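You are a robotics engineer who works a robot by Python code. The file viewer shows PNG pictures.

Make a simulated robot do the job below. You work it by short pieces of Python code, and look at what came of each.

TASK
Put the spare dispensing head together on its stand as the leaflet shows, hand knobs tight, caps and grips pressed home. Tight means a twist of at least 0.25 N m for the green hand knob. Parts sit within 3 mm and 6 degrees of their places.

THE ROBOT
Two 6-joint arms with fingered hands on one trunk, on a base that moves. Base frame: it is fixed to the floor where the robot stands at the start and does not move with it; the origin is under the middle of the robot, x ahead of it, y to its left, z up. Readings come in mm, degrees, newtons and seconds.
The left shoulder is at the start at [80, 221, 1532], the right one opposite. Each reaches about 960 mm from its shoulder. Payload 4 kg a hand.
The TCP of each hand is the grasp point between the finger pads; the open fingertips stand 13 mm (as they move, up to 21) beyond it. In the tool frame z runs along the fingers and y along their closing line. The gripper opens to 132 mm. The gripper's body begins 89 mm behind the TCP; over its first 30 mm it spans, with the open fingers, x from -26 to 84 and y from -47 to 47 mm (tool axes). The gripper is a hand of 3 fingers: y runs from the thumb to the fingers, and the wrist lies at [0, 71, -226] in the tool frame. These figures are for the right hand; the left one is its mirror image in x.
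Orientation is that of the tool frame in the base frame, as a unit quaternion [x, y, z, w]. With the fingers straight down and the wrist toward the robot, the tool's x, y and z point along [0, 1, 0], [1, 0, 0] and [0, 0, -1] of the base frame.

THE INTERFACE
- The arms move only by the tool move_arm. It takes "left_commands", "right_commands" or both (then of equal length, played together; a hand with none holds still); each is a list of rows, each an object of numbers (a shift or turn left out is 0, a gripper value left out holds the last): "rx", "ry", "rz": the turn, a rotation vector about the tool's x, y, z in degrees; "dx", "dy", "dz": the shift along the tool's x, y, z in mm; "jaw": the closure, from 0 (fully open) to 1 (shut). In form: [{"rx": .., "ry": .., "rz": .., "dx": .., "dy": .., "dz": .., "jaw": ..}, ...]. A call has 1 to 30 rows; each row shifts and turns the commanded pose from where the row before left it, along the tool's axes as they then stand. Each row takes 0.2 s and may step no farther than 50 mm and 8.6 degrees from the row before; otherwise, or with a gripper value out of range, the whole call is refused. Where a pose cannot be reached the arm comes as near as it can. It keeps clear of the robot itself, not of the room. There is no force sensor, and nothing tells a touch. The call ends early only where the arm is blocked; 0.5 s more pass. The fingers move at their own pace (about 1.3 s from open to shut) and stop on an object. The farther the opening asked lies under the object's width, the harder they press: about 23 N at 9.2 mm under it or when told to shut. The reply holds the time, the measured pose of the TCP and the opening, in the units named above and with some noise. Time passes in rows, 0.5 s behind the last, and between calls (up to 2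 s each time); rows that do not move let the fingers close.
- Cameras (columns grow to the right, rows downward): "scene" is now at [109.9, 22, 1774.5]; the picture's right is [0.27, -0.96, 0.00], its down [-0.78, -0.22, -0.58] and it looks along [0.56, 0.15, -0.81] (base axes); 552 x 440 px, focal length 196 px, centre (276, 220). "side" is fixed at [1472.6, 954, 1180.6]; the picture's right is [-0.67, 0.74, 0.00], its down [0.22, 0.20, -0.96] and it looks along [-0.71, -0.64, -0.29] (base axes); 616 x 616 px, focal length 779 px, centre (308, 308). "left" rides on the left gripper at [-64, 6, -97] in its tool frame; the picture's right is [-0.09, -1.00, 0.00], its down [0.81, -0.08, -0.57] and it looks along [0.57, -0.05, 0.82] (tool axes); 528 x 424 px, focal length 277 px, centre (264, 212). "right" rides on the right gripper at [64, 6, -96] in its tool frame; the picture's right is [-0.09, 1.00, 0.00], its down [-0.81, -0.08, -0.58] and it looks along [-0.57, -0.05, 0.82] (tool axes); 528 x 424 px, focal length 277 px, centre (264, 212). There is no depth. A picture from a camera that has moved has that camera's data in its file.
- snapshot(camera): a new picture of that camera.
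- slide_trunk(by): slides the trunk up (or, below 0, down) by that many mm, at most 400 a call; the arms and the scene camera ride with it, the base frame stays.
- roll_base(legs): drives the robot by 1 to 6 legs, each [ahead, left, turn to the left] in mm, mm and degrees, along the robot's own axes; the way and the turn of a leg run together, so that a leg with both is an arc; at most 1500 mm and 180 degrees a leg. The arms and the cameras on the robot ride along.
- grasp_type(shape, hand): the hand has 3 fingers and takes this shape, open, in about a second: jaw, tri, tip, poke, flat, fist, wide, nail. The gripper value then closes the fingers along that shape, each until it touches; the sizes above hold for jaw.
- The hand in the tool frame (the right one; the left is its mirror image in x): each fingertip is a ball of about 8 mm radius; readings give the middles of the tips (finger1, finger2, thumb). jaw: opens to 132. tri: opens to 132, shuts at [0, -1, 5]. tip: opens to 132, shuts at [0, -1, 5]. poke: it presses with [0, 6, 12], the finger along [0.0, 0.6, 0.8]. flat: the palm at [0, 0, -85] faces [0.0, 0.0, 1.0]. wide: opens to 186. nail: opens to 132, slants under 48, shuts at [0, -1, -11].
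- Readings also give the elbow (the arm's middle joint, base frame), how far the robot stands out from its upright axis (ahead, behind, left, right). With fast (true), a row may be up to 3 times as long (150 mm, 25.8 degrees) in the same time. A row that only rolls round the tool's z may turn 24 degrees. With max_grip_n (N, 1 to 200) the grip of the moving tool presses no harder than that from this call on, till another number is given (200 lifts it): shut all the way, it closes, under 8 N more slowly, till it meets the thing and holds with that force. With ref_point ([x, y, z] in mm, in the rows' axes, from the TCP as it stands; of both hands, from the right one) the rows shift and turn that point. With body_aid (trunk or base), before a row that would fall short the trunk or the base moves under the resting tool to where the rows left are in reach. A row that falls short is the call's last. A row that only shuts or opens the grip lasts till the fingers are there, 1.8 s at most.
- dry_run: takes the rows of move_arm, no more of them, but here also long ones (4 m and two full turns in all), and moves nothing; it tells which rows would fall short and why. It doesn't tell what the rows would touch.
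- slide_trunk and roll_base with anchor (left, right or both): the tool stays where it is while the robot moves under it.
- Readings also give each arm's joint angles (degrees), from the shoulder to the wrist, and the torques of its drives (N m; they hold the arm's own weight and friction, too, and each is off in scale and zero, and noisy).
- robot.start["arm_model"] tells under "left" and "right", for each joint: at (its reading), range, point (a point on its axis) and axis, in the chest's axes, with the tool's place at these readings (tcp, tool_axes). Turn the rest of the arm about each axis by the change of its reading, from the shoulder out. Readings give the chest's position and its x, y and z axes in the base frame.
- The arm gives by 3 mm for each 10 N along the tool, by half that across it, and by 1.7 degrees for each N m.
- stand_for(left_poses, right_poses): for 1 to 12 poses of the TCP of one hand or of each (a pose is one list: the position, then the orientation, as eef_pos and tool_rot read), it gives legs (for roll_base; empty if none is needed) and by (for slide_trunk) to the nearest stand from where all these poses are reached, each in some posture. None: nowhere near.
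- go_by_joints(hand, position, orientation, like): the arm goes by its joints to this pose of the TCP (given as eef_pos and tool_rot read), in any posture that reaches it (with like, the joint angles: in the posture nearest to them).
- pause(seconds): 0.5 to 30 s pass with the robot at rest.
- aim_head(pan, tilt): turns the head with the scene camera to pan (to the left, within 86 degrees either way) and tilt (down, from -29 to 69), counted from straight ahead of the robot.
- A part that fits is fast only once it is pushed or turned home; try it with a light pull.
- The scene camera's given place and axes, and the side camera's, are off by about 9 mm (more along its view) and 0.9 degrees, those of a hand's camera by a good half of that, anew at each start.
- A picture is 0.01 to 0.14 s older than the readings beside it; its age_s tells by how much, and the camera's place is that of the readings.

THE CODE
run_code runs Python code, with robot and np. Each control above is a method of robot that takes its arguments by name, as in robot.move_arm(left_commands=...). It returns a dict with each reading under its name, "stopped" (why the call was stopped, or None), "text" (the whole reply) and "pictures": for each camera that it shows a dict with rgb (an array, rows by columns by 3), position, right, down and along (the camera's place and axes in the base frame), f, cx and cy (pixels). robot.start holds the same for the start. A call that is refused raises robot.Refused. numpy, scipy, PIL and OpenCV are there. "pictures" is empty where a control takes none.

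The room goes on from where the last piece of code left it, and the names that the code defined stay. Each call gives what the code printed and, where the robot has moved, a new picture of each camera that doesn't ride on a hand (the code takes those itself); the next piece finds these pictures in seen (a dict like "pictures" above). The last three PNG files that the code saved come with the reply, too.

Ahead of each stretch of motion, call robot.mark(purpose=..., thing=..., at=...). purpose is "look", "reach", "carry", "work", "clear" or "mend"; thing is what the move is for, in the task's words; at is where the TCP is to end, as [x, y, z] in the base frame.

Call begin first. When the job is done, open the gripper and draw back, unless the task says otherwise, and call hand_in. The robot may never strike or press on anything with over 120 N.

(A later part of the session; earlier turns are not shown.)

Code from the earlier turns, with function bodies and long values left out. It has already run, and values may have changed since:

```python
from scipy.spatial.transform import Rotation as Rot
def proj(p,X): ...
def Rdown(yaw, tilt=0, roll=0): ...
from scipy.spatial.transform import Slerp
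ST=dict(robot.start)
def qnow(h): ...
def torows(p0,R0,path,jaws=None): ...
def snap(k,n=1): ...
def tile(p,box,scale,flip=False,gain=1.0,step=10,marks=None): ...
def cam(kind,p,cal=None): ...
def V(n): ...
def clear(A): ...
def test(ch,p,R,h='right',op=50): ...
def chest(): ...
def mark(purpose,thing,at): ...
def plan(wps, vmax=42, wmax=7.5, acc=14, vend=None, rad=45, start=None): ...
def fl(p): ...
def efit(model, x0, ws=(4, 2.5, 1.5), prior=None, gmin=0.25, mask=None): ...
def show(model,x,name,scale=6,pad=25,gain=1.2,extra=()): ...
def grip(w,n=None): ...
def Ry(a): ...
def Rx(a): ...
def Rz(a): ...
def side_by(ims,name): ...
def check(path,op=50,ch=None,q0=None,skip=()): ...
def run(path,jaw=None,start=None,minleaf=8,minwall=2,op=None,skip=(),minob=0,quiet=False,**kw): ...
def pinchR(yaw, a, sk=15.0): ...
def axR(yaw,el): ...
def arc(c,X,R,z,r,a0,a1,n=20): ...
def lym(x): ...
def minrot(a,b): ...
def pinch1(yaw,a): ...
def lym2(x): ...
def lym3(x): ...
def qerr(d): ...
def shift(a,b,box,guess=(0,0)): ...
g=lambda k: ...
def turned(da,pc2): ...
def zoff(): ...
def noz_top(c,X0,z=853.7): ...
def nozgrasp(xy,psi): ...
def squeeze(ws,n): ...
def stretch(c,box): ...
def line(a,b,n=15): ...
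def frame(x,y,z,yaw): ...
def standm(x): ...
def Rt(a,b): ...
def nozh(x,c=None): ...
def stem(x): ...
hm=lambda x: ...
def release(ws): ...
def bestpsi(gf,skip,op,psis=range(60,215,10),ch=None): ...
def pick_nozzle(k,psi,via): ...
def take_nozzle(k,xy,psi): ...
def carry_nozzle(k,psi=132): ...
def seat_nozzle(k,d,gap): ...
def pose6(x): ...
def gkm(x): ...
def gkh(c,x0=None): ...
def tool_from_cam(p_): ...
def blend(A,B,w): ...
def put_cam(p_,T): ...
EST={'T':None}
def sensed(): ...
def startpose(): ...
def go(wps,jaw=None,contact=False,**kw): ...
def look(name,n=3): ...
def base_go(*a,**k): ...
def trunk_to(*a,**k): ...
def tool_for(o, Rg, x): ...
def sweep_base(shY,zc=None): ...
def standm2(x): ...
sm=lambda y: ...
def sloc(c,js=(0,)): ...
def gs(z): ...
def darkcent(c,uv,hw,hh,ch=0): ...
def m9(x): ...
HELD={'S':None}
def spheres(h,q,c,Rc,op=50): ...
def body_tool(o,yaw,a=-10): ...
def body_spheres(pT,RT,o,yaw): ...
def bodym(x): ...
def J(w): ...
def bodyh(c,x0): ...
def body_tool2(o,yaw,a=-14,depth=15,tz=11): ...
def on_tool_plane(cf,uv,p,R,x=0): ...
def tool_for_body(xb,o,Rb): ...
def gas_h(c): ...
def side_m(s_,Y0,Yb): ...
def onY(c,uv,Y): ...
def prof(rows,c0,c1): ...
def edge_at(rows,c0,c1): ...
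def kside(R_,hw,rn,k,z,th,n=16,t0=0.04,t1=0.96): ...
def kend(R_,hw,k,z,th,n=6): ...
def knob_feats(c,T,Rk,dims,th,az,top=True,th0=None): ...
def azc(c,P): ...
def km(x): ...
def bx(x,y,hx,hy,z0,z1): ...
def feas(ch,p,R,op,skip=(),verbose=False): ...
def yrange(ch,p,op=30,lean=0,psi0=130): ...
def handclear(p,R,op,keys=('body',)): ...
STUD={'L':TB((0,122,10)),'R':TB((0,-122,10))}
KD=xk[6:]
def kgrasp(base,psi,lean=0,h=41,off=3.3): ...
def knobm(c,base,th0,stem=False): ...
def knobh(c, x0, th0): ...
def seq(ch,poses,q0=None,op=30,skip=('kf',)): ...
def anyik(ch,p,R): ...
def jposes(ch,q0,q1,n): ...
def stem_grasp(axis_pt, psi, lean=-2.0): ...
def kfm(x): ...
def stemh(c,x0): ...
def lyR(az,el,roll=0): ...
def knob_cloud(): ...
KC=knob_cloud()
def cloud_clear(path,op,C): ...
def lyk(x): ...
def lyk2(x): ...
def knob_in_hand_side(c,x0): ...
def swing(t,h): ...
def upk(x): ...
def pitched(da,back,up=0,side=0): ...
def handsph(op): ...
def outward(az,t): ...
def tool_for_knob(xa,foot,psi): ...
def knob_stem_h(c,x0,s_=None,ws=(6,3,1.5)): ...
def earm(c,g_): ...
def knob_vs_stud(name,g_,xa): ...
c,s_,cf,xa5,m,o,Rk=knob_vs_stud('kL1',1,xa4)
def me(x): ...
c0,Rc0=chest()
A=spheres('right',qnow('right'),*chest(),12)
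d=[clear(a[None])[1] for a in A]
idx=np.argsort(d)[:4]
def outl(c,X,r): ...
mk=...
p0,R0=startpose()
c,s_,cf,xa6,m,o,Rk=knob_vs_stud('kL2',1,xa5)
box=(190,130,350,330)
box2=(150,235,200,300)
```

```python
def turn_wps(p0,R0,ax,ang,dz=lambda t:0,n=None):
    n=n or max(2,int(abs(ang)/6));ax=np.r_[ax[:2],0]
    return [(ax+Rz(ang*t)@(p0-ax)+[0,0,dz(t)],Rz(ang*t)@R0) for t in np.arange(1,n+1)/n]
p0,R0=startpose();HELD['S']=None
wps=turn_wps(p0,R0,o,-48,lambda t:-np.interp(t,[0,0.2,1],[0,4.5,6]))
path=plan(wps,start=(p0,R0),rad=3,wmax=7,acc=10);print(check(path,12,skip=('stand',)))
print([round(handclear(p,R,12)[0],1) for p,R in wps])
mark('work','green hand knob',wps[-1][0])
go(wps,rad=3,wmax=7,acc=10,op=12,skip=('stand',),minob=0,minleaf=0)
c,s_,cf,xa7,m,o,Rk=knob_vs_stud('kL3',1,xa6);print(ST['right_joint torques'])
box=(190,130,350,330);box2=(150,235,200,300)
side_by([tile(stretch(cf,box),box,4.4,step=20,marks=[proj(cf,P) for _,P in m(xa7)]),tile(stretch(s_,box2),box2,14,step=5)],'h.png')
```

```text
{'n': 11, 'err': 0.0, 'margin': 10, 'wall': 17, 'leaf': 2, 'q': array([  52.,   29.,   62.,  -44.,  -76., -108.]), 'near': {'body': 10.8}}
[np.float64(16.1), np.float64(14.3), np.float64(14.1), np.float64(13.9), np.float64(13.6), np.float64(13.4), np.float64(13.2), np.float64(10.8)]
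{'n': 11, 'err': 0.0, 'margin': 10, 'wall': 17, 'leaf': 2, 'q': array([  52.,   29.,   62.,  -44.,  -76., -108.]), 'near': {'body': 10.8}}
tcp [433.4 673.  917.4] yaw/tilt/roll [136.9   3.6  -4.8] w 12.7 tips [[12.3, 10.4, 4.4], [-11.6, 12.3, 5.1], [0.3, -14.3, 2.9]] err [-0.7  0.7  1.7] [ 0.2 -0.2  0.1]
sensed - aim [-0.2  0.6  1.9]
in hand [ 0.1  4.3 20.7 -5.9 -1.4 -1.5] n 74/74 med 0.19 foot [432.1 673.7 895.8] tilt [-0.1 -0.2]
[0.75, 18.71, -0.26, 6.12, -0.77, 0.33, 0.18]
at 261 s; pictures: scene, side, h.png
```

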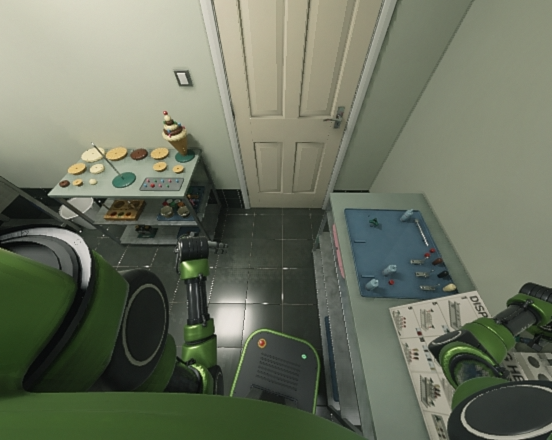

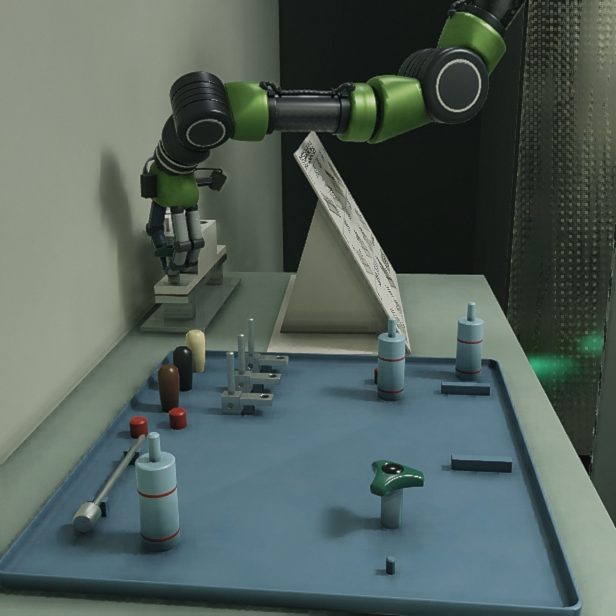

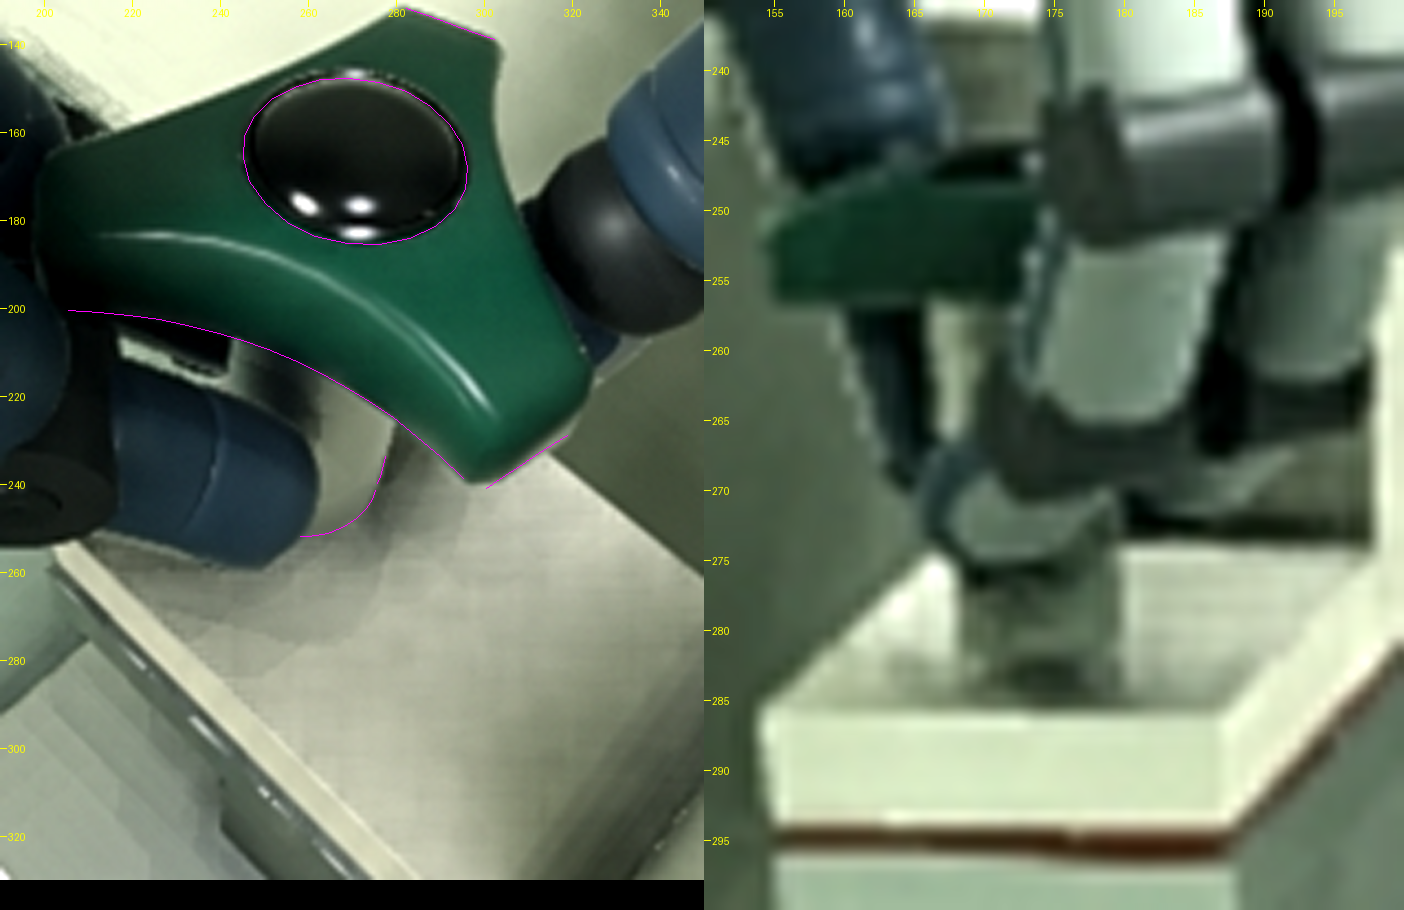

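```python
AX={'L':np.array([433.0,673.7])};foot=np.r_[AX['L'],895.3]
th=np.degrees(np.arctan2(Rk[1,0],Rk[0,0]));print('lobe',th)
C0=KC@Rz(th).T+foot
p0,R0=startpose();pHd,RHd=kgrasp(foot,th,1.5,41.5,4.3)
ydir=np.r_[R0[:2,1],0]
wps=[(p0+ydir*6.5+[0,0,2],R0),(pHd+ydir*1+[0,0,-8],RHd),(pHd,RHd)]
path=plan(wps,start=(p0,R0),vmax=8,acc=5,vend=5,rad=3);print(cloud_clear(path,42,C0),[round(handclear(p,R,42)[0],1) for p,R in path])
print([round(handclear(p,R,33)[0],1) for p,R in turn_wps(pHd,RHd,foot,70-th,lambda t:-0.6*t)])
```

```text
lobe 138.2456224142561
[10.3  7.6  4.9  3.6  3.1] [np.float64(8.9), np.float64(10.1), np.float64(10.3), np.float64(12.3), np.float64(14.2)]
[np.float64(11.7), np.float64(9.1), np.float64(7.2), np.float64(6.1), np.float64(6.8), np.float64(9.1), np.float64(12.5), np.float64(12.4), np.float64(12.6), np.float64(13.1), np.float64(14.0)]
at 261 s; pictures: none, as the robot has not moved
```

```python
grip(26,7)
go(wps,jaw=J(42),vmax=8,acc=5,vend=5,rad=3,op=42,skip=('stand',),minleaf=0)
grip(20,14)
c=look('kL4',4);cf=fl(c)
xh,m,TT=knobh(c,[0,-4.3,46,-1.5,0,0],0);o,Rk=TT(xh);print(xh,efit.info,o,Rk[:2,2]*57.3,ST['right_joint torques'])
s_=cam('side',snap('side',6));box=(170,130,370,310);box2=(150,225,205,295)
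side_by([tile(stretch(cf,box),box,4.4,step=20,marks=[proj(cf,P) for _,P in m(xh)]),tile(stretch(s_,box2),box2,12,step=5)],'h.png')
```

```text
grip: tcp [435.2 671.6 915.3] yaw/tilt/roll [136.9   3.5  -4.8] w 25.3 tips [[11.6, 21.0, 5.1], [-12.4, 22.6, 5.1], [0.2, -22.3, 3.4]] None
{'n': 5, 'err': 0.0, 'margin': 36, 'wall': 24, 'leaf': 11, 'q': array([  53.,   29.,   68.,  -38.,  -79., -114.]), 'near': {'body': 8.9}}
tcp [429.2 675.8 940.2] yaw/tilt/roll [138.2   1.2  -0.9] w 40.9 tips [[11.9, 29.4, 4.7], [-11.8, 27.9, 5.9], [-1.1, -29.9, 3.5]] err [-0.5 -0.8 -1. ] [ 0.1 -0.1 -0. ]
sensed - aim [-0.1 -0.3 -1.8]
grip: tcp [429.5 675.6 939.8] yaw/tilt/roll [138.2   1.1  -1. ] w 31.8 tips [[12.3, 21.1, 4.5], [-11.8, 25.0, 4.9], [0.4, -23.5, 3.9]] None
[ 1.1 -1.9 41.1 -1.6  0.4 -0.6] n 78/78 med 0.19 [431.2 673.6 899.1] [0.3 0.2] [0.81, 20.72, -0.2, 7.49, -0.64, 0.38, 0.06]
at 265 s; pictures: scene, side, h.png
```

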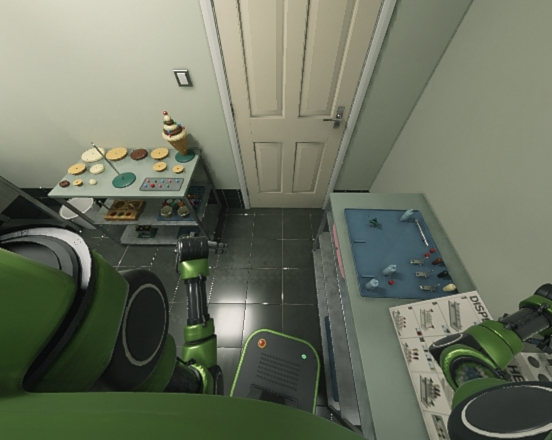

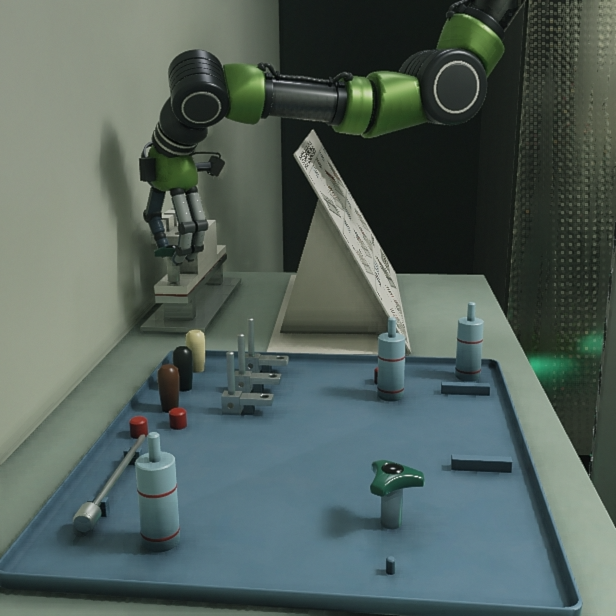

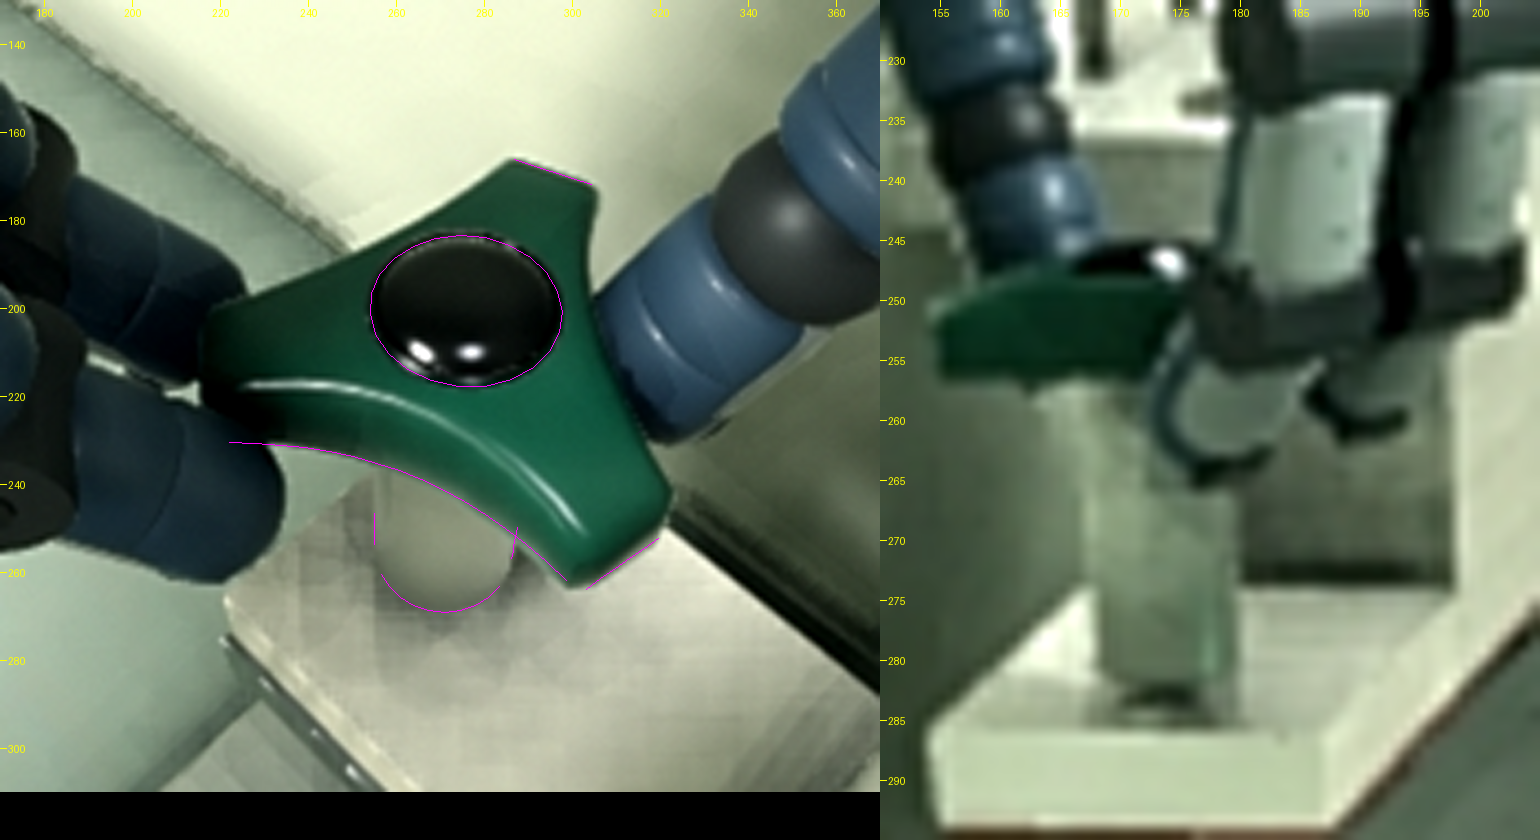

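```python
def kstate(name,x0=(0,-3,44,-1.5,0,0),pic=True):
    c=look(name,4);cf=fl(c)
    xh,m,TT=knobh(c,list(x0),0);o,Rk=TT(xh);th=np.degrees(np.arctan2(Rk[1,0],Rk[0,0]))
    tq=np.mean([robot.snapshot(camera='right').get('right_joint torques',ST['right_joint torques']) for _ in range(1)],0)
    print('in hand',xh,efit.info,'foot',o,'lobe %.1f'%th,'tq',tq)
    if pic:
        s_=cam('side',snap('side',6));box=(170,130,370,310)
        side_by([tile(stretch(cf,box),box,4.4,step=20,marks=[proj(cf,P) for _,P in m(xh)]),tile(stretch(s_,SBOX),SBOX,12,step=5)],'h.png')
    return xh,o,th
SBOX=(150,225,205,295)
def stroke(ax,ang,dz=-0.5,wmax=8,**kw):
    p0,R0=startpose();wps=turn_wps(p0,R0,ax,ang,lambda t:dz*t)
    mark('work','green hand knob',wps[-1][0])
    return go(wps,rad=2,wmax=wmax,acc=16,op=33,skip=('stand',),minleaf=0,minwall=0,**kw)
p0,R0=startpose();ax=0.6*(p0+R0@[0,-2.3,43.5])[:2]+0.4*AX['L'];print(ax)
stroke(ax,-66)
xh,o,th=kstate('kL5',xh)
```

```text
[432.5 674. ]
{'n': 10, 'err': 0.0, 'margin': 10, 'wall': 4, 'leaf': 29, 'q': array([  54.,   51.,   28.,  -32., -105.,  -52.]), 'near': {'body': 5.2}}
tcp [434.6 677.7 937.5] yaw/tilt/roll [72.5 -0.6 -1.5] w 31.5 tips [[12.3, 21.1, 4.5], [-11.8, 25.0, 4.9], [0.0, -23.5, 2.6]] err [ 0.9  0.1 -2.1] [-0.1  0.2  0.3]
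sensed - aim [ 0.6 -0.5 -1.8]
in hand [ 1.6 -1.4 40.6 -1.8  0.6 -0.6] n 78/78 med 0.25 foot [431.6 675.4 898. ] lobe 72.9 tq [ 1.2 25.3 -0.1  7.7 -0.7 -0.1  0.4]
at 267 s; pictures: scene, side, h.png
```

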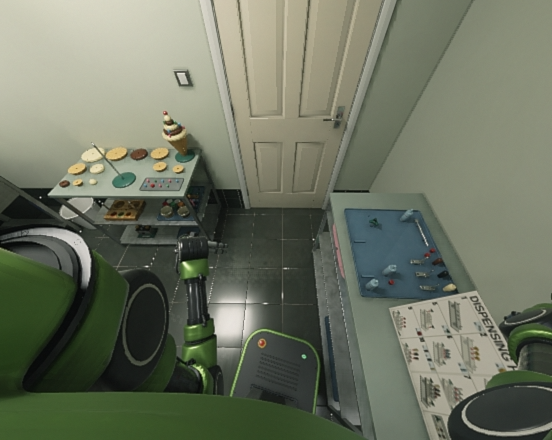

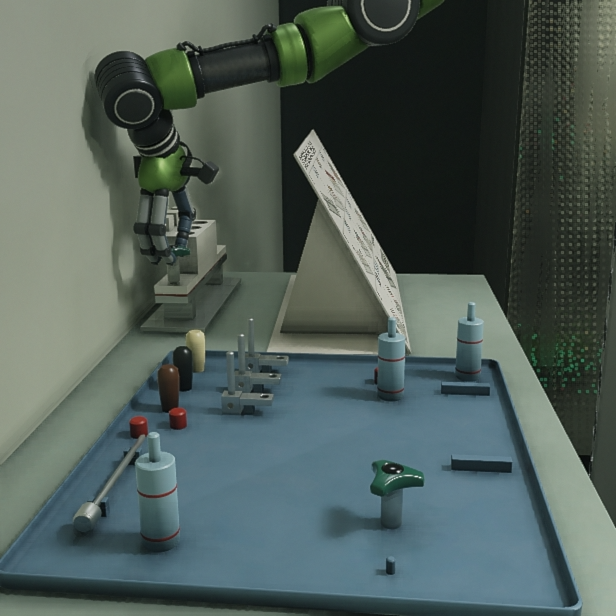

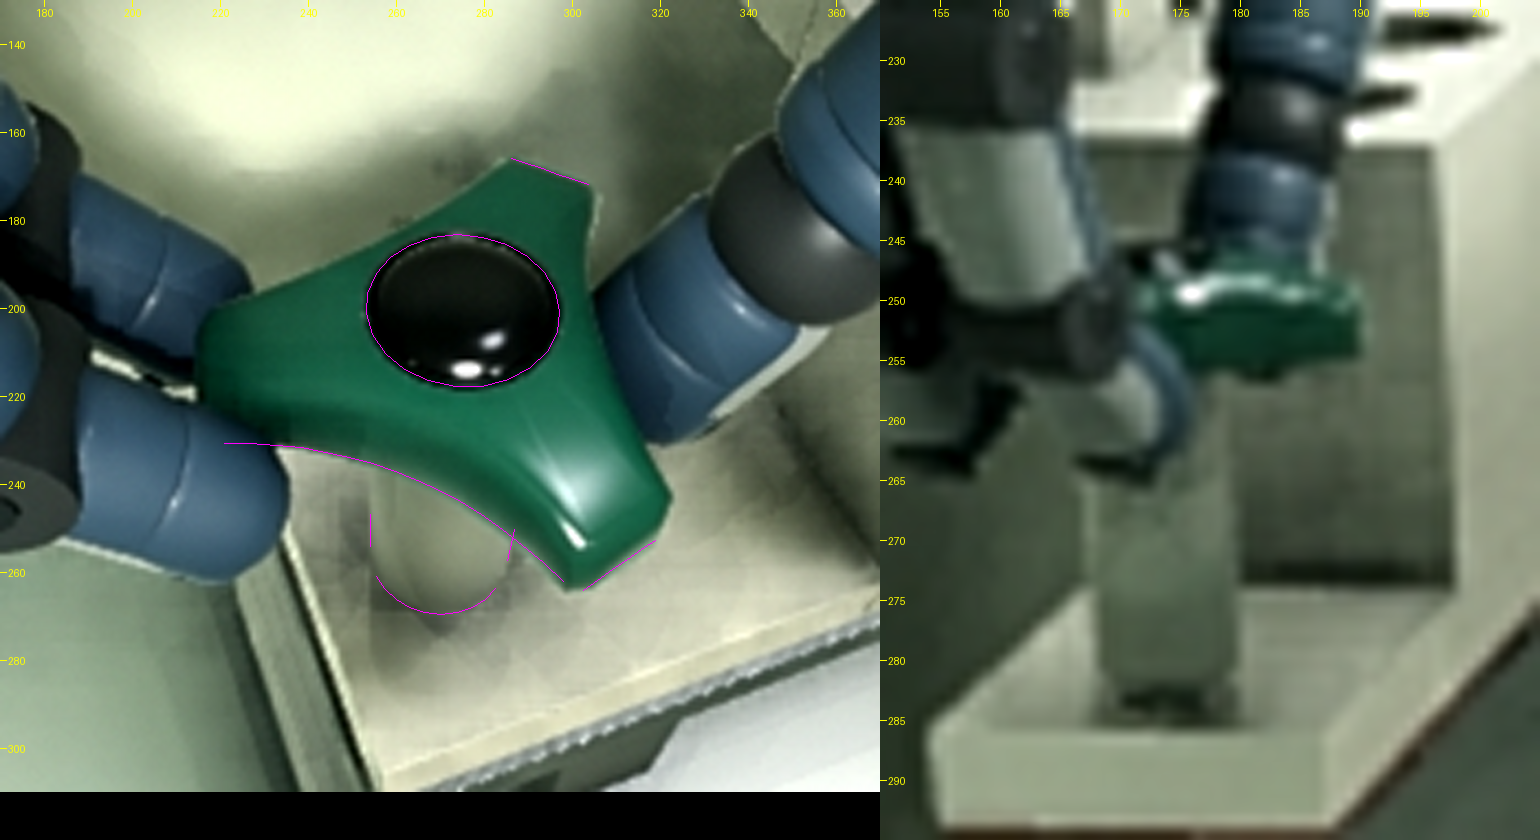

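```python
SL=[]
def footrow(cols,rows,n=16):
    s_=cam('side',snap('side',n));G=s_['rgb'].astype(float).mean(2);v=G[rows[0]:rows[1],cols[0]:cols[1]].mean(1);SL.append(s_);print('profile',v.round(1));return v
footrow((171,177),(278,288))
def regrip(ax,zfoot,psi,lean,h=41.5,off=4.3,w_open=43,w_close=20,n_grip=14,rise=18):
    p0,R0=startpose();pT,RT=kgrasp(np.r_[ax,zfoot],psi,lean,h,off)
    mark('reach','green hand knob',pT)
    path=[(p0,R0),(p0,R0),(p0+[0,0,rise*0.4],R0),(p0+[0,0,rise],R0)]
    ps0=np.degrees(np.arctan2(R0[1,1],R0[0,1]));d=(psi-ps0+180)%360-180
    n=int(np.ceil(abs(d)/17))+1;wts=np.minimum(np.minimum(np.arange(1,n+1),np.arange(n,0,-1)),2.0);cum=np.cumsum(wts)/wts.sum()
    pu=p0+[0,0,rise]
    for t in cum:path.append((pu,R0@Rz(-d*t)))
    path+=[(pT+[0,0,rise-1],RT),(pT+[0,0,rise*0.55],RT),(pT+[0,0,rise*0.18],RT),(pT,RT)]
    r=run(path,J(w_open),start=(p0,R0),op=w_open,skip=('stand',),minleaf=0,minwall=0)
    S_=sensed();EST['T']=blend(path[-1],S_,0.6);print('sensed - aim',S_[0]-pT)
    return path
p0,R0=startpose();print(p0)
```

```text
profile [ 64.2  64.1  65.2  58.4  42.2  34.1  46.1  58.2 109.1 111.2]
[434.  677.3 938.6]
at 267 s; pictures: none, as the robot has not moved
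```

```python
_tr=torows
def torows(*a,**k):return [{kk:(round(v,4)+0.0 if kk!='jaw' else v) for kk,v in r.items()} for r in _tr(*a,**k)]
def regrip(ax,zfoot,psi,lean,h=41.5,off=3.6,w_open=43,rise=18):
    p0,R0=startpose();pT,RT=kgrasp(np.r_[ax,zfoot],psi,lean,h,off)
    mark('reach','green hand knob',pT)
    pu=p0+[0,0,rise];path=[(p0,R0),(p0+[0,0,rise*0.45],R0),(pu,R0)]
    ps0=np.degrees(np.arctan2(R0[1,1],R0[0,1]));d=(psi-ps0+180)%360-180
    n=int(np.ceil(abs(d)/17))+1;wts=np.minimum(np.minimum(np.arange(1,n+1),np.arange(n,0,-1)),2.0);cum=np.cumsum(wts)/wts.sum()
    for t in cum:path.append((pu,R0@Rz(-d*t)))
    path+=[(pT+[0,0,rise-1],RT),(pT+[0,0,rise*0.55],RT),(pT+[0,0,rise*0.18],RT),(pT,RT)]
    r=run(path,J(w_open),start=(p0,R0),op=w_open,skip=('stand',),minleaf=0,minwall=0)
    S_=sensed();EST['T']=blend(path[-1],S_,0.6);print('sensed - aim',S_[0]-pT)
    return path
AX['L']=np.array([432.4,674.2])
regrip(AX['L'],894.8,186,1.5)
xh,o,th=kstate('kL6',(0,-3.6,44,-1.5,0,-7))
```

```text
{'n': 15, 'err': 0.0, 'margin': 4, 'wall': 3, 'leaf': 22, 'q': array([  58.,   22.,   79.,   -8.,  -60., -167.]), 'near': {'body': 8.9}}
tcp [429.  672.9 941.2] yaw/tilt/roll [-174.1    1.4   -0. ] w 42.3 tips [[12.4, 30.7, 5.6], [-12.1, 28.2, 4.5], [0.5, -31.6, 4.0]] err [ 0.3 -0.9  0.5] [-0.2  0.1 -0.1]
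sensed - aim [-0.5 -0.7  0.7]
in hand [ 2.  -2.6 43.9 -1.7  1.1 -5.7] n 78/78 med 0.19 foot [432.4 671.7 897.3] lobe -168.4 tq [ 0.  17.   0.   7.4 -0.2  0.7  0.1]
at 271 s; pictures: scene, side, h.png
```

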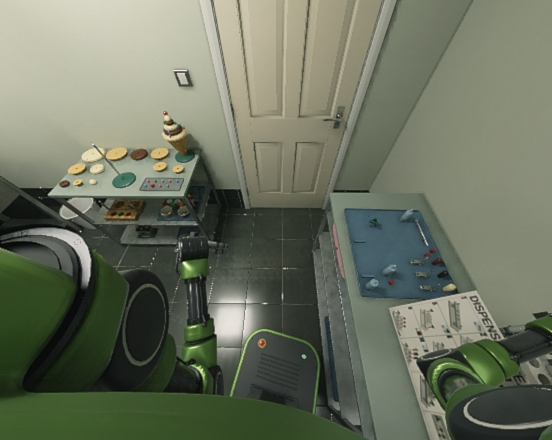

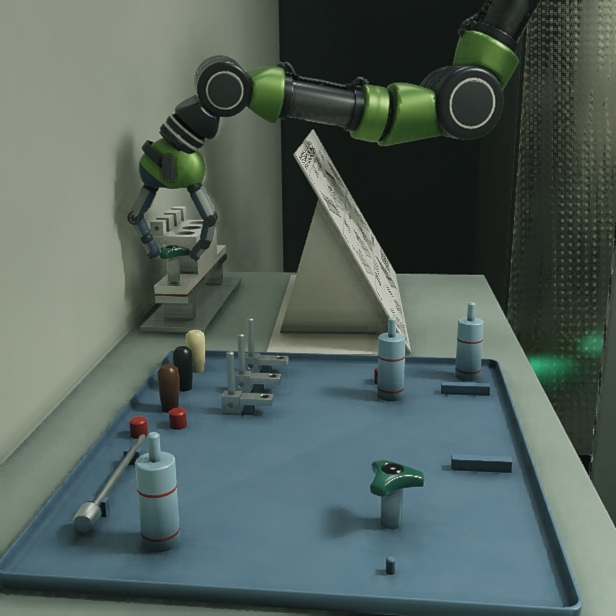

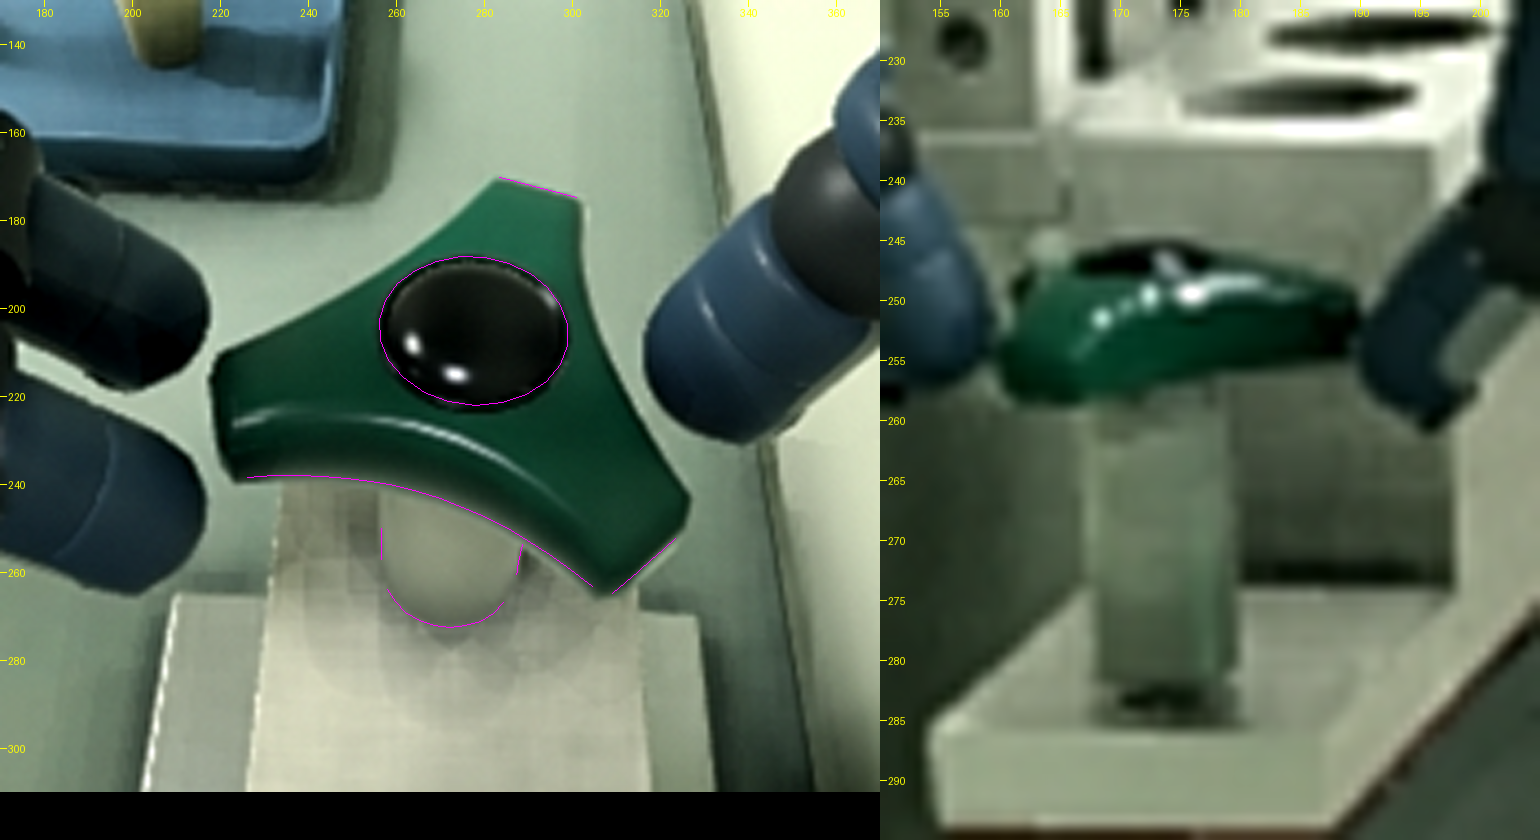

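```python
grip(20,14)
p0,R0=startpose();ax=0.5*(p0+R0@[0.3,-2.8,45])[:2]+0.5*AX['L'];print(ax)
stroke(ax,-113,dz=-1.2)
xh,o,th=kstate('kL7',(1,-2.5,43,-1.5,0,0));footrow((171,177),(278,288))
```

```text
grip: tcp [430.2 673.5 939.6] yaw/tilt/roll [-174.     1.4   -0. ] w 33.7 tips [[11.5, 26.0, 5.1], [-12.3, 19.7, 3.4], [0.0, -25.4, 2.8]] None
[432.4 673.8]
{'n': 16, 'err': 0.0, 'margin': 9, 'wall': 5, 'leaf': 23, 'q': array([  54.,   51.,   28.,  -32., -105.,  -53.]), 'near': {'body': 5.5}}
tcp [434.3 678.5 940. ] yaw/tilt/roll [73.  -0.3 -1.6] w 33.0 tips [[11.5, 26.0, 5.1], [-12.1, 19.4, 4.4], [0.3, -25.2, 4.4]] err [0.7 0.9 0.1] [-0.2 -0.2  0.1]
sensed - aim [ 0.9  0.2 -0.1]
in hand [ 1.5 -2.1 43.2 -1.6  0.3 -6.3] n 78/78 med 0.20 foot [431.8 675.  896.8] lobe 79.3 tq [-1.  23.4 -0.1  5.7  0.3 -0.7 -0.1]
profile [ 63.8  63.1  63.1  56.3  44.8  37.4  45.9  57.4 108.5 110.6]
at 276 s; pictures: scene, side, h.png
```

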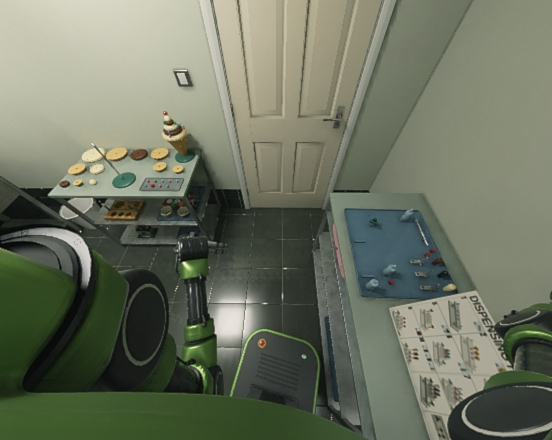

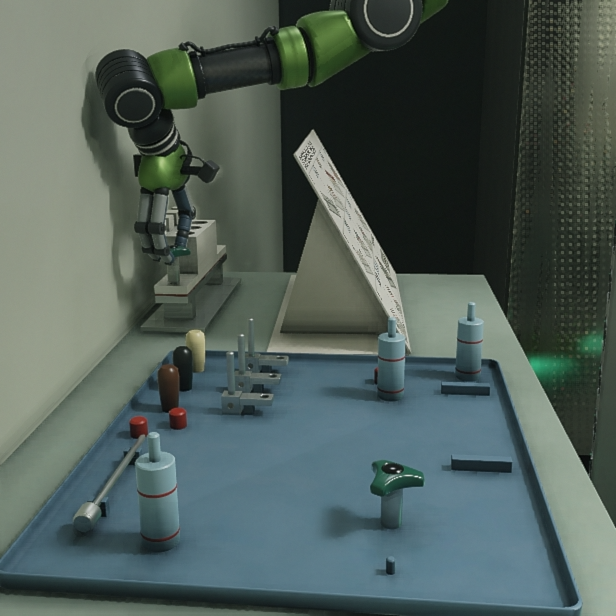

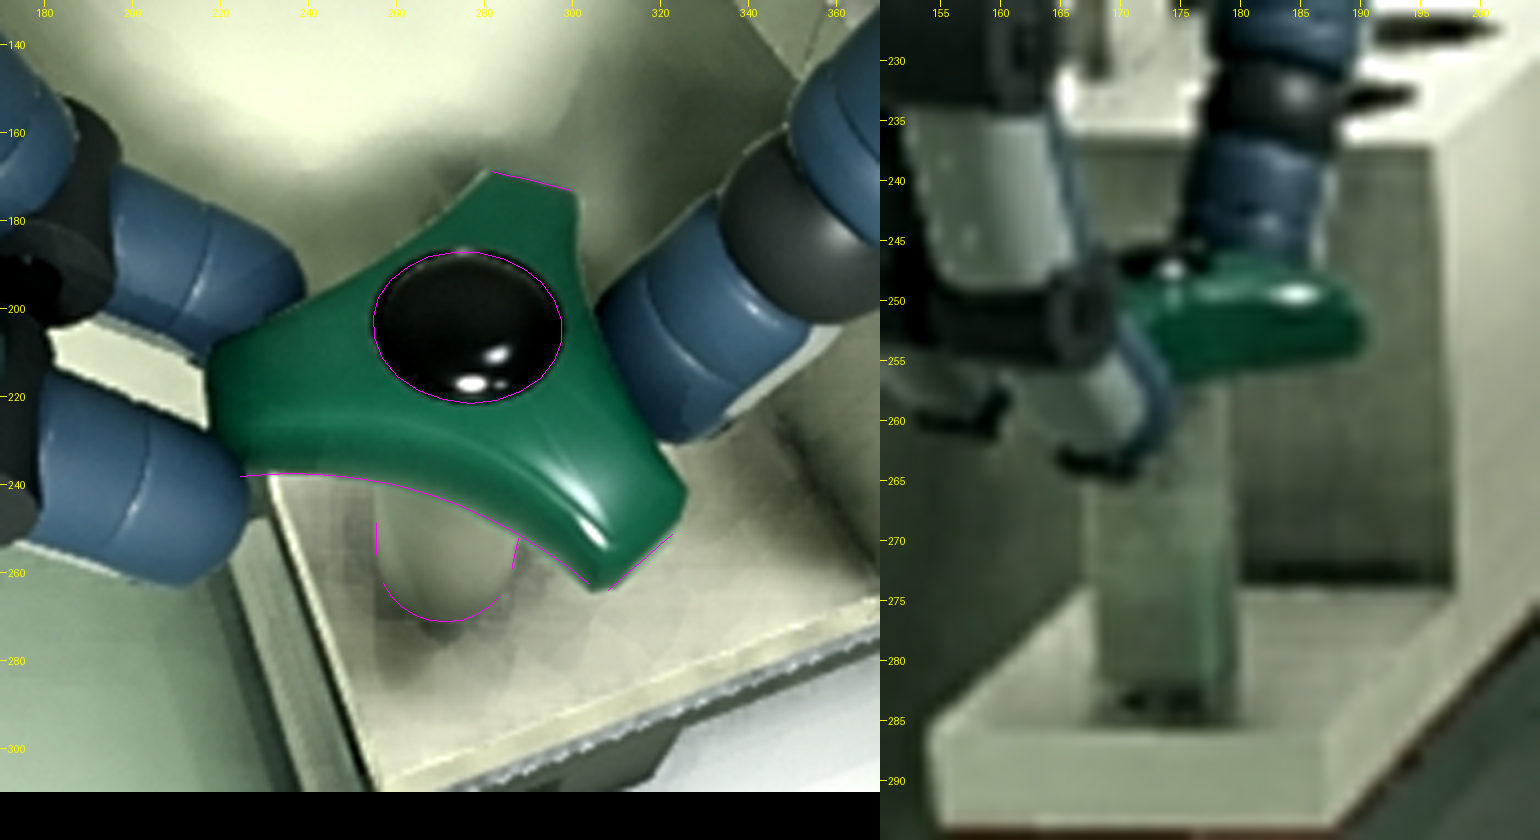

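```python
def knob_height(name,g_,th,ax,zk=893.5,showit=None):
    c=V(name)
    def me(x):
        T=frame(x[0],x[1],888.5,x[2])
        return [(c,T(line((-23,g_*16,0),(-14,g_*16,0),10))),(c,T(line((-24,g_*14,0),(-24,-g_*40,0),30))),(c,T(line((-24,g_*14,-10),(-24,-g_*40,-10),30)))]
    xe=efit(me,[*ax,-1.5],ws=(5,2.5,1.5),prior=[50,50,2],gmin=0.08);i1=efit.info
    az=azc(c,np.r_[ax,900])
    def mk_(x):
        F=knob_feats(c,frame(x[0],x[1],zk,0),np.eye(3),KD,x[2],az,th0=th);return F[:-4]+F[-1:]
    xk_=efit(mk_,[*ax,th],ws=(5,2.5,1.5),gmin=0.1)
    d=c['position']-np.r_[xk_[:2],zk+45];u=d[:2]/np.linalg.norm(d[:2]);off=(xk_[:2]-xe[:2])
    print(name,'ear',xe.round(2),i1,'knob',xk_.round(2),efit.info,'along',round(off@u,2),'across',round(np.cross(np.r_[u,0],np.r_[off,0])[2],2),'-> foot z %.2f'%(zk-(off@u)*d[2]/np.linalg.norm(d[:2])))
    if showit:show(lambda x:me(xe)+mk_(xk_),None,showit,scale=4)
knob_height('kL5',1,73,AX['L']);knob_height('kL7',1,79,AX['L'],showit='k.png')
a,b=[s['rgb'][240:262,150:195].astype(float).mean(2) for s in SL[-2:]]
print(a[3:10,19:27].round());print(b[3:10,19:27].round())
print(a[12:18,32:39].round());print(b[12:18,32:39].round())
```

```text
kL5 ear [432.6 676.   -1.5] n 70/70 med 0.35 knob [434.1 673.7  72.8] n 52/52 med 0.52 along -2.48 across 1.24 -> foot z 896.87
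kL7 ear [431.9 675.9  -1.4] n 70/70 med 0.34 knob [433.6 673.8  78.8] n 52/52 med 0.43 along -2.52 across 1.07 -> foot z 896.99
[[ 71.  73.  71.  73.  77.  73.  35.  23.]
 [ 81.  88.  83.  78.  79.  66.  32.  29.]
 [ 61.  52.  44.  41.  52.  46.  42.  48.]
 [ 51.  35.  19.  40.  95.  78.  36.  26.]
 [ 50.  49.  25.  35.  85. 100.  61.  41.]
 [ 49.  51.  52.  55.  59.  76. 106. 115.]
 [ 46.  50.  67.  83.  61.  95. 190. 194.]]
[[ 79.  79.  81.  81.  79.  56.  26.  26.]
 [ 81.  82.  87.  87.  85.  51.  26.  30.]
 [ 74.  64.  55.  50.  50.  44.  43.  53.]
 [ 46.  30.  23.  22.  38.  58.  31.  28.]
 [ 50.  24.  17.  30.  78. 125.  59.  27.]
 [ 52.  45.  39.  43.  50.  72.  53.  64.]
 [ 51.  54.  55.  54.  61.  88.  61.  72.]]
[[37. 37. 37. 39. 39. 39. 38.]
 [36. 35. 38. 37. 36. 38. 37.]
 [34. 34. 34. 36. 37. 39. 40.]
 [30. 35. 45. 52. 55. 62. 65.]
 [32. 50. 71. 70. 63. 65. 69.]
 [72. 71. 75. 73. 69. 71. 72.]]
[[40. 41. 41. 41. 41. 41. 39.]
 [41. 39. 40. 39. 39. 38. 38.]
 [39. 38. 38. 38. 38. 39. 44.]
 [45. 48. 51. 54. 56. 61. 68.]
 [67. 72. 69. 70. 67. 67. 71.]
 [70. 73. 72. 72. 68. 69. 71.]]
at 276 s; pictures: k.png
```

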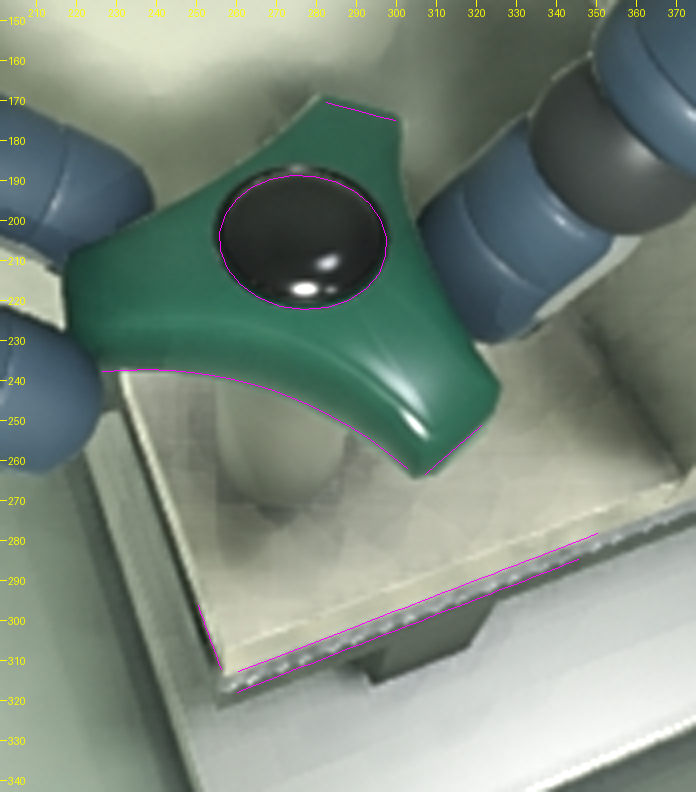

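```python
p0,R0=startpose();mark('work','green hand knob',p0+[0,0,3])
go([(p0+[0,0,3],R0)],vmax=3,acc=3,op=33,skip=('stand',),minleaf=0,minwall=0,contact=True)
xh,o,th=kstate('kL8',xh);footrow((171,177),(278,288))
```

```text
{'n': 2, 'err': 0.0, 'margin': 8, 'wall': 5, 'leaf': 72, 'q': array([  54.,   50.,   31.,  -33., -107.,  -54.]), 'near': {}}
tcp [434.3 678.3 940.2] yaw/tilt/roll [73.  -0.5 -1.5] w 33.0 tips [[11.5, 26.0, 5.1], [-11.6, 19.1, 2.9], [0.8, -24.0, 1.8]] err [ 0.2  0.6 -2.7] [-0.   0.1  0. ]
sensed - aim [ 0.3 -0.1 -2.8]
in hand [ 2.2 -1.7 42.8 -1.8  1.  -6.3] n 78/78 med 0.19 foot [431.2 675.6 900.1] lobe 79.3 tq [-0.3 24.4 -0.2  6.9 -0.4 -1.1 -0.1]
profile [ 63.7  63.1  62.9  56.3  44.9  37.7  46.   57.4 108.5 110.5]
at 277 s; pictures: scene, side, h.png
```

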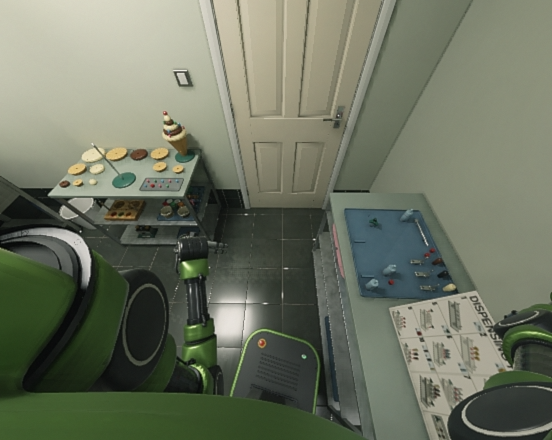

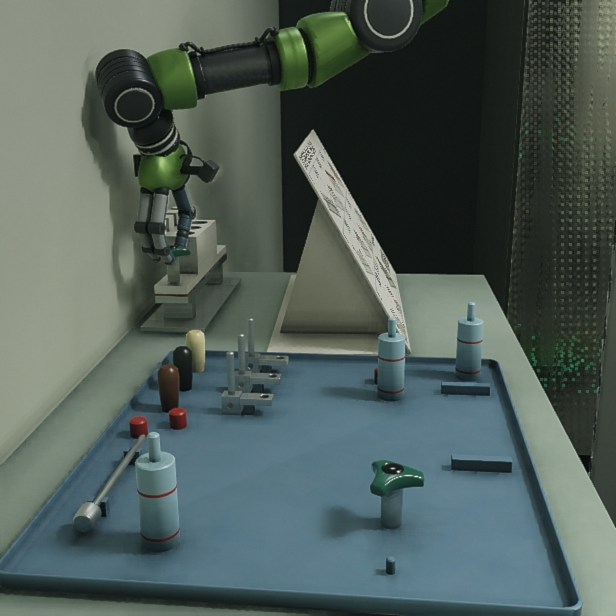

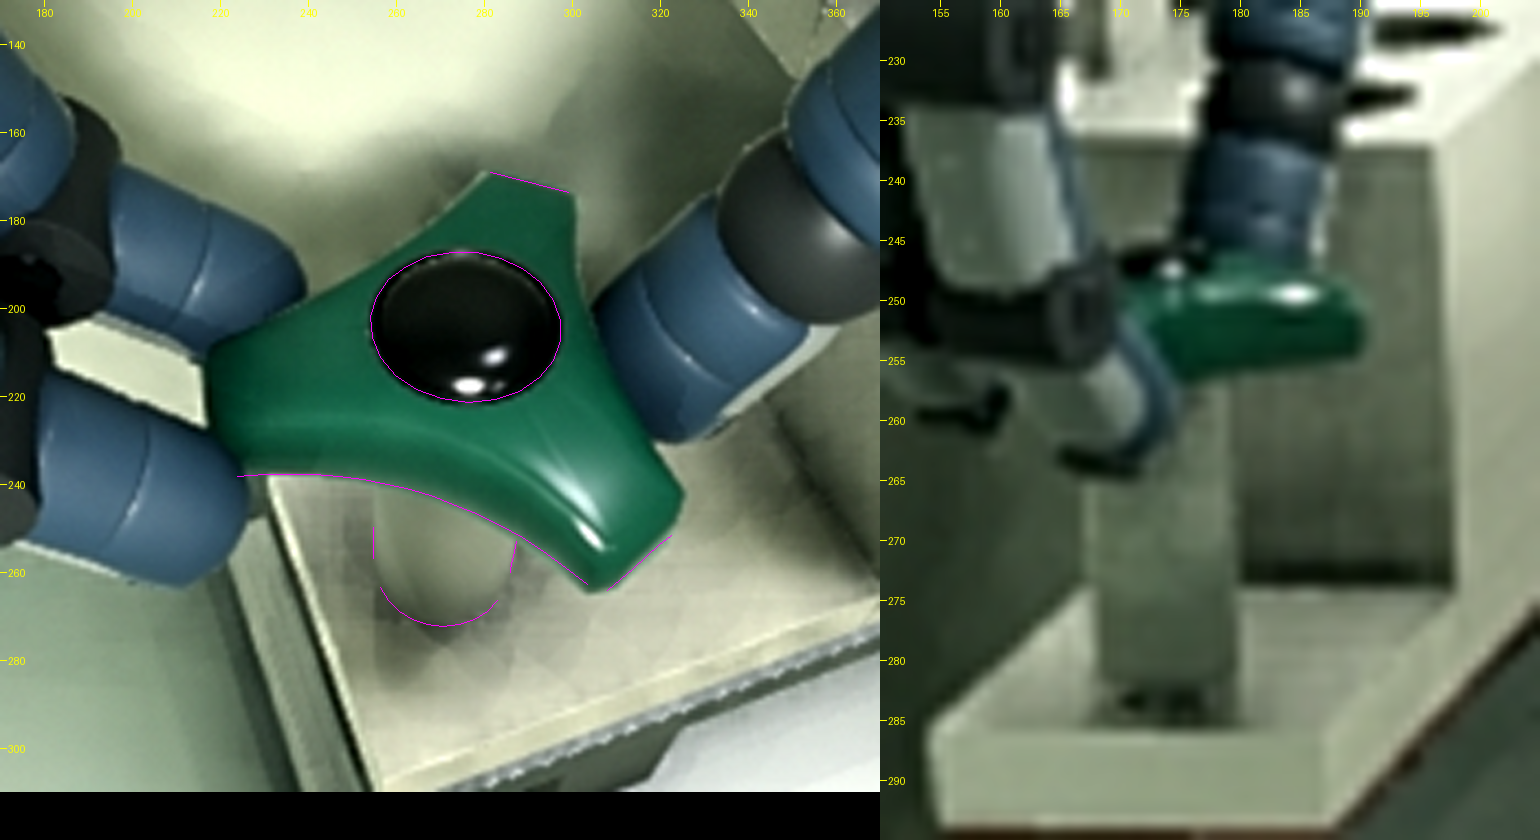

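```python
def crank_path(ax,ztip,a0,total,R_from,R_to,rho0,rho=30,w=70,step=25,ramp=4):
    # the thumb's tip runs clockwise round the knob's axis
    tip=np.array([0,-(w/2+8.8),4.0]);n=int(np.ceil(total/step))+1
    wts=np.minimum(np.minimum(np.arange(1,n+1),np.arange(n,0,-1)),2.0);cum=np.cumsum(wts)/wts.sum()*total
    sl=Slerp([0,1],Rot.from_matrix(np.array([R_from,R_to])));nr=max(1,int(np.ceil(np.degrees(Rot.from_matrix(R_from.T@R_to).magnitude())/8.0)));out=[]
    for i,a in enumerate(cum):
        R=sl(min(1,(i+1)/nr)).as_matrix();r=rho0+(rho-rho0)*min(1,(i+1)/2);t=np.radians(a0-a)
        out.append((np.r_[ax[0]+r*np.cos(t),ax[1]+r*np.sin(t),ztip]-R@tip,R))
    return out
p0,R0=sensed();w_=70;RC=Rdown(150)@Rx(-4)
tip0=p0+R0@np.array([0,-24.5,4]);a0=np.degrees(np.arctan2(*(tip0[:2]-AX['L'])[::-1]));print(tip0,a0)
ZT=936.0
first=[(np.r_[AX['L']+24*np.array([np.cos(np.radians(a0)),np.sin(np.radians(a0))]),ZT]-R0@np.array([0,-(8.8+ww/2),4]),R0) for ww in(45,58,70)]
cp=crank_path(AX['L'],ZT,a0,360+(a0%360)-250,R0,RC,24,30,w_)
path=first+cp
print(check(path,w_,skip=('stand',)));print([round(handclear(p,R,w_)[0]) for p,R in cp]);print([round(handclear(p,R,w_)[1]) for p,R in cp])
print([ (round(np.linalg.norm([r['dx'],r['dy'],r['dz']])),round(np.linalg.norm([r['rx'],r['ry'],r['rz']]),1)) for r in torows(p0,R0,path)])
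print(handsph(70)[14:18])
```

```text
[427.3 654.1 936.7] -104.30746239887975
{'n': 19, 'err': 696.9, 'margin': 0, 'wall': -50, 'leaf': 36, 'q': array([ 55.,  28.,  75., -28., -79., 172.]), 'near': {'body': -3.8}}
[9, 13, 25, 37, 39, 40, 41, 41, 39, 39, 33, 21, 12, 6, 8, 9]
[31, 47, 57, 62, 63, 59, 52, 41, 28, 19, 16, 18, 26, 37, 49, 56]
[(4, np.float64(0.0)), (6, np.float64(0.0)), (6, np.float64(0.0)), (12, np.float64(7.7)), (18, np.float64(7.7)), (16, np.float64(7.7)), (13, np.float64(7.7)), (10, np.float64(7.7)), (7, np.float64(7.7)), (7, np.float64(7.7)), (10, np.float64(7.7)), (13, np.float64(7.7)), (16, np.float64(7.7)), (13, np.float64(0.0)), (13, np.float64(0.0)), (13, np.float64(0.0)), (13, np.float64(0.0)), (13, np.float64(0.0)), (6, np.float64(0.0))]
[[  0.  -44.    4.    8.5]
 [  0.  -54.4 -11.   11. ]
 [  0.  -59.9 -39.6  13. ]
 [  0.  -30.  -88.   13. ]]
at 277 s; pictures: none, as the robot has not moved
```

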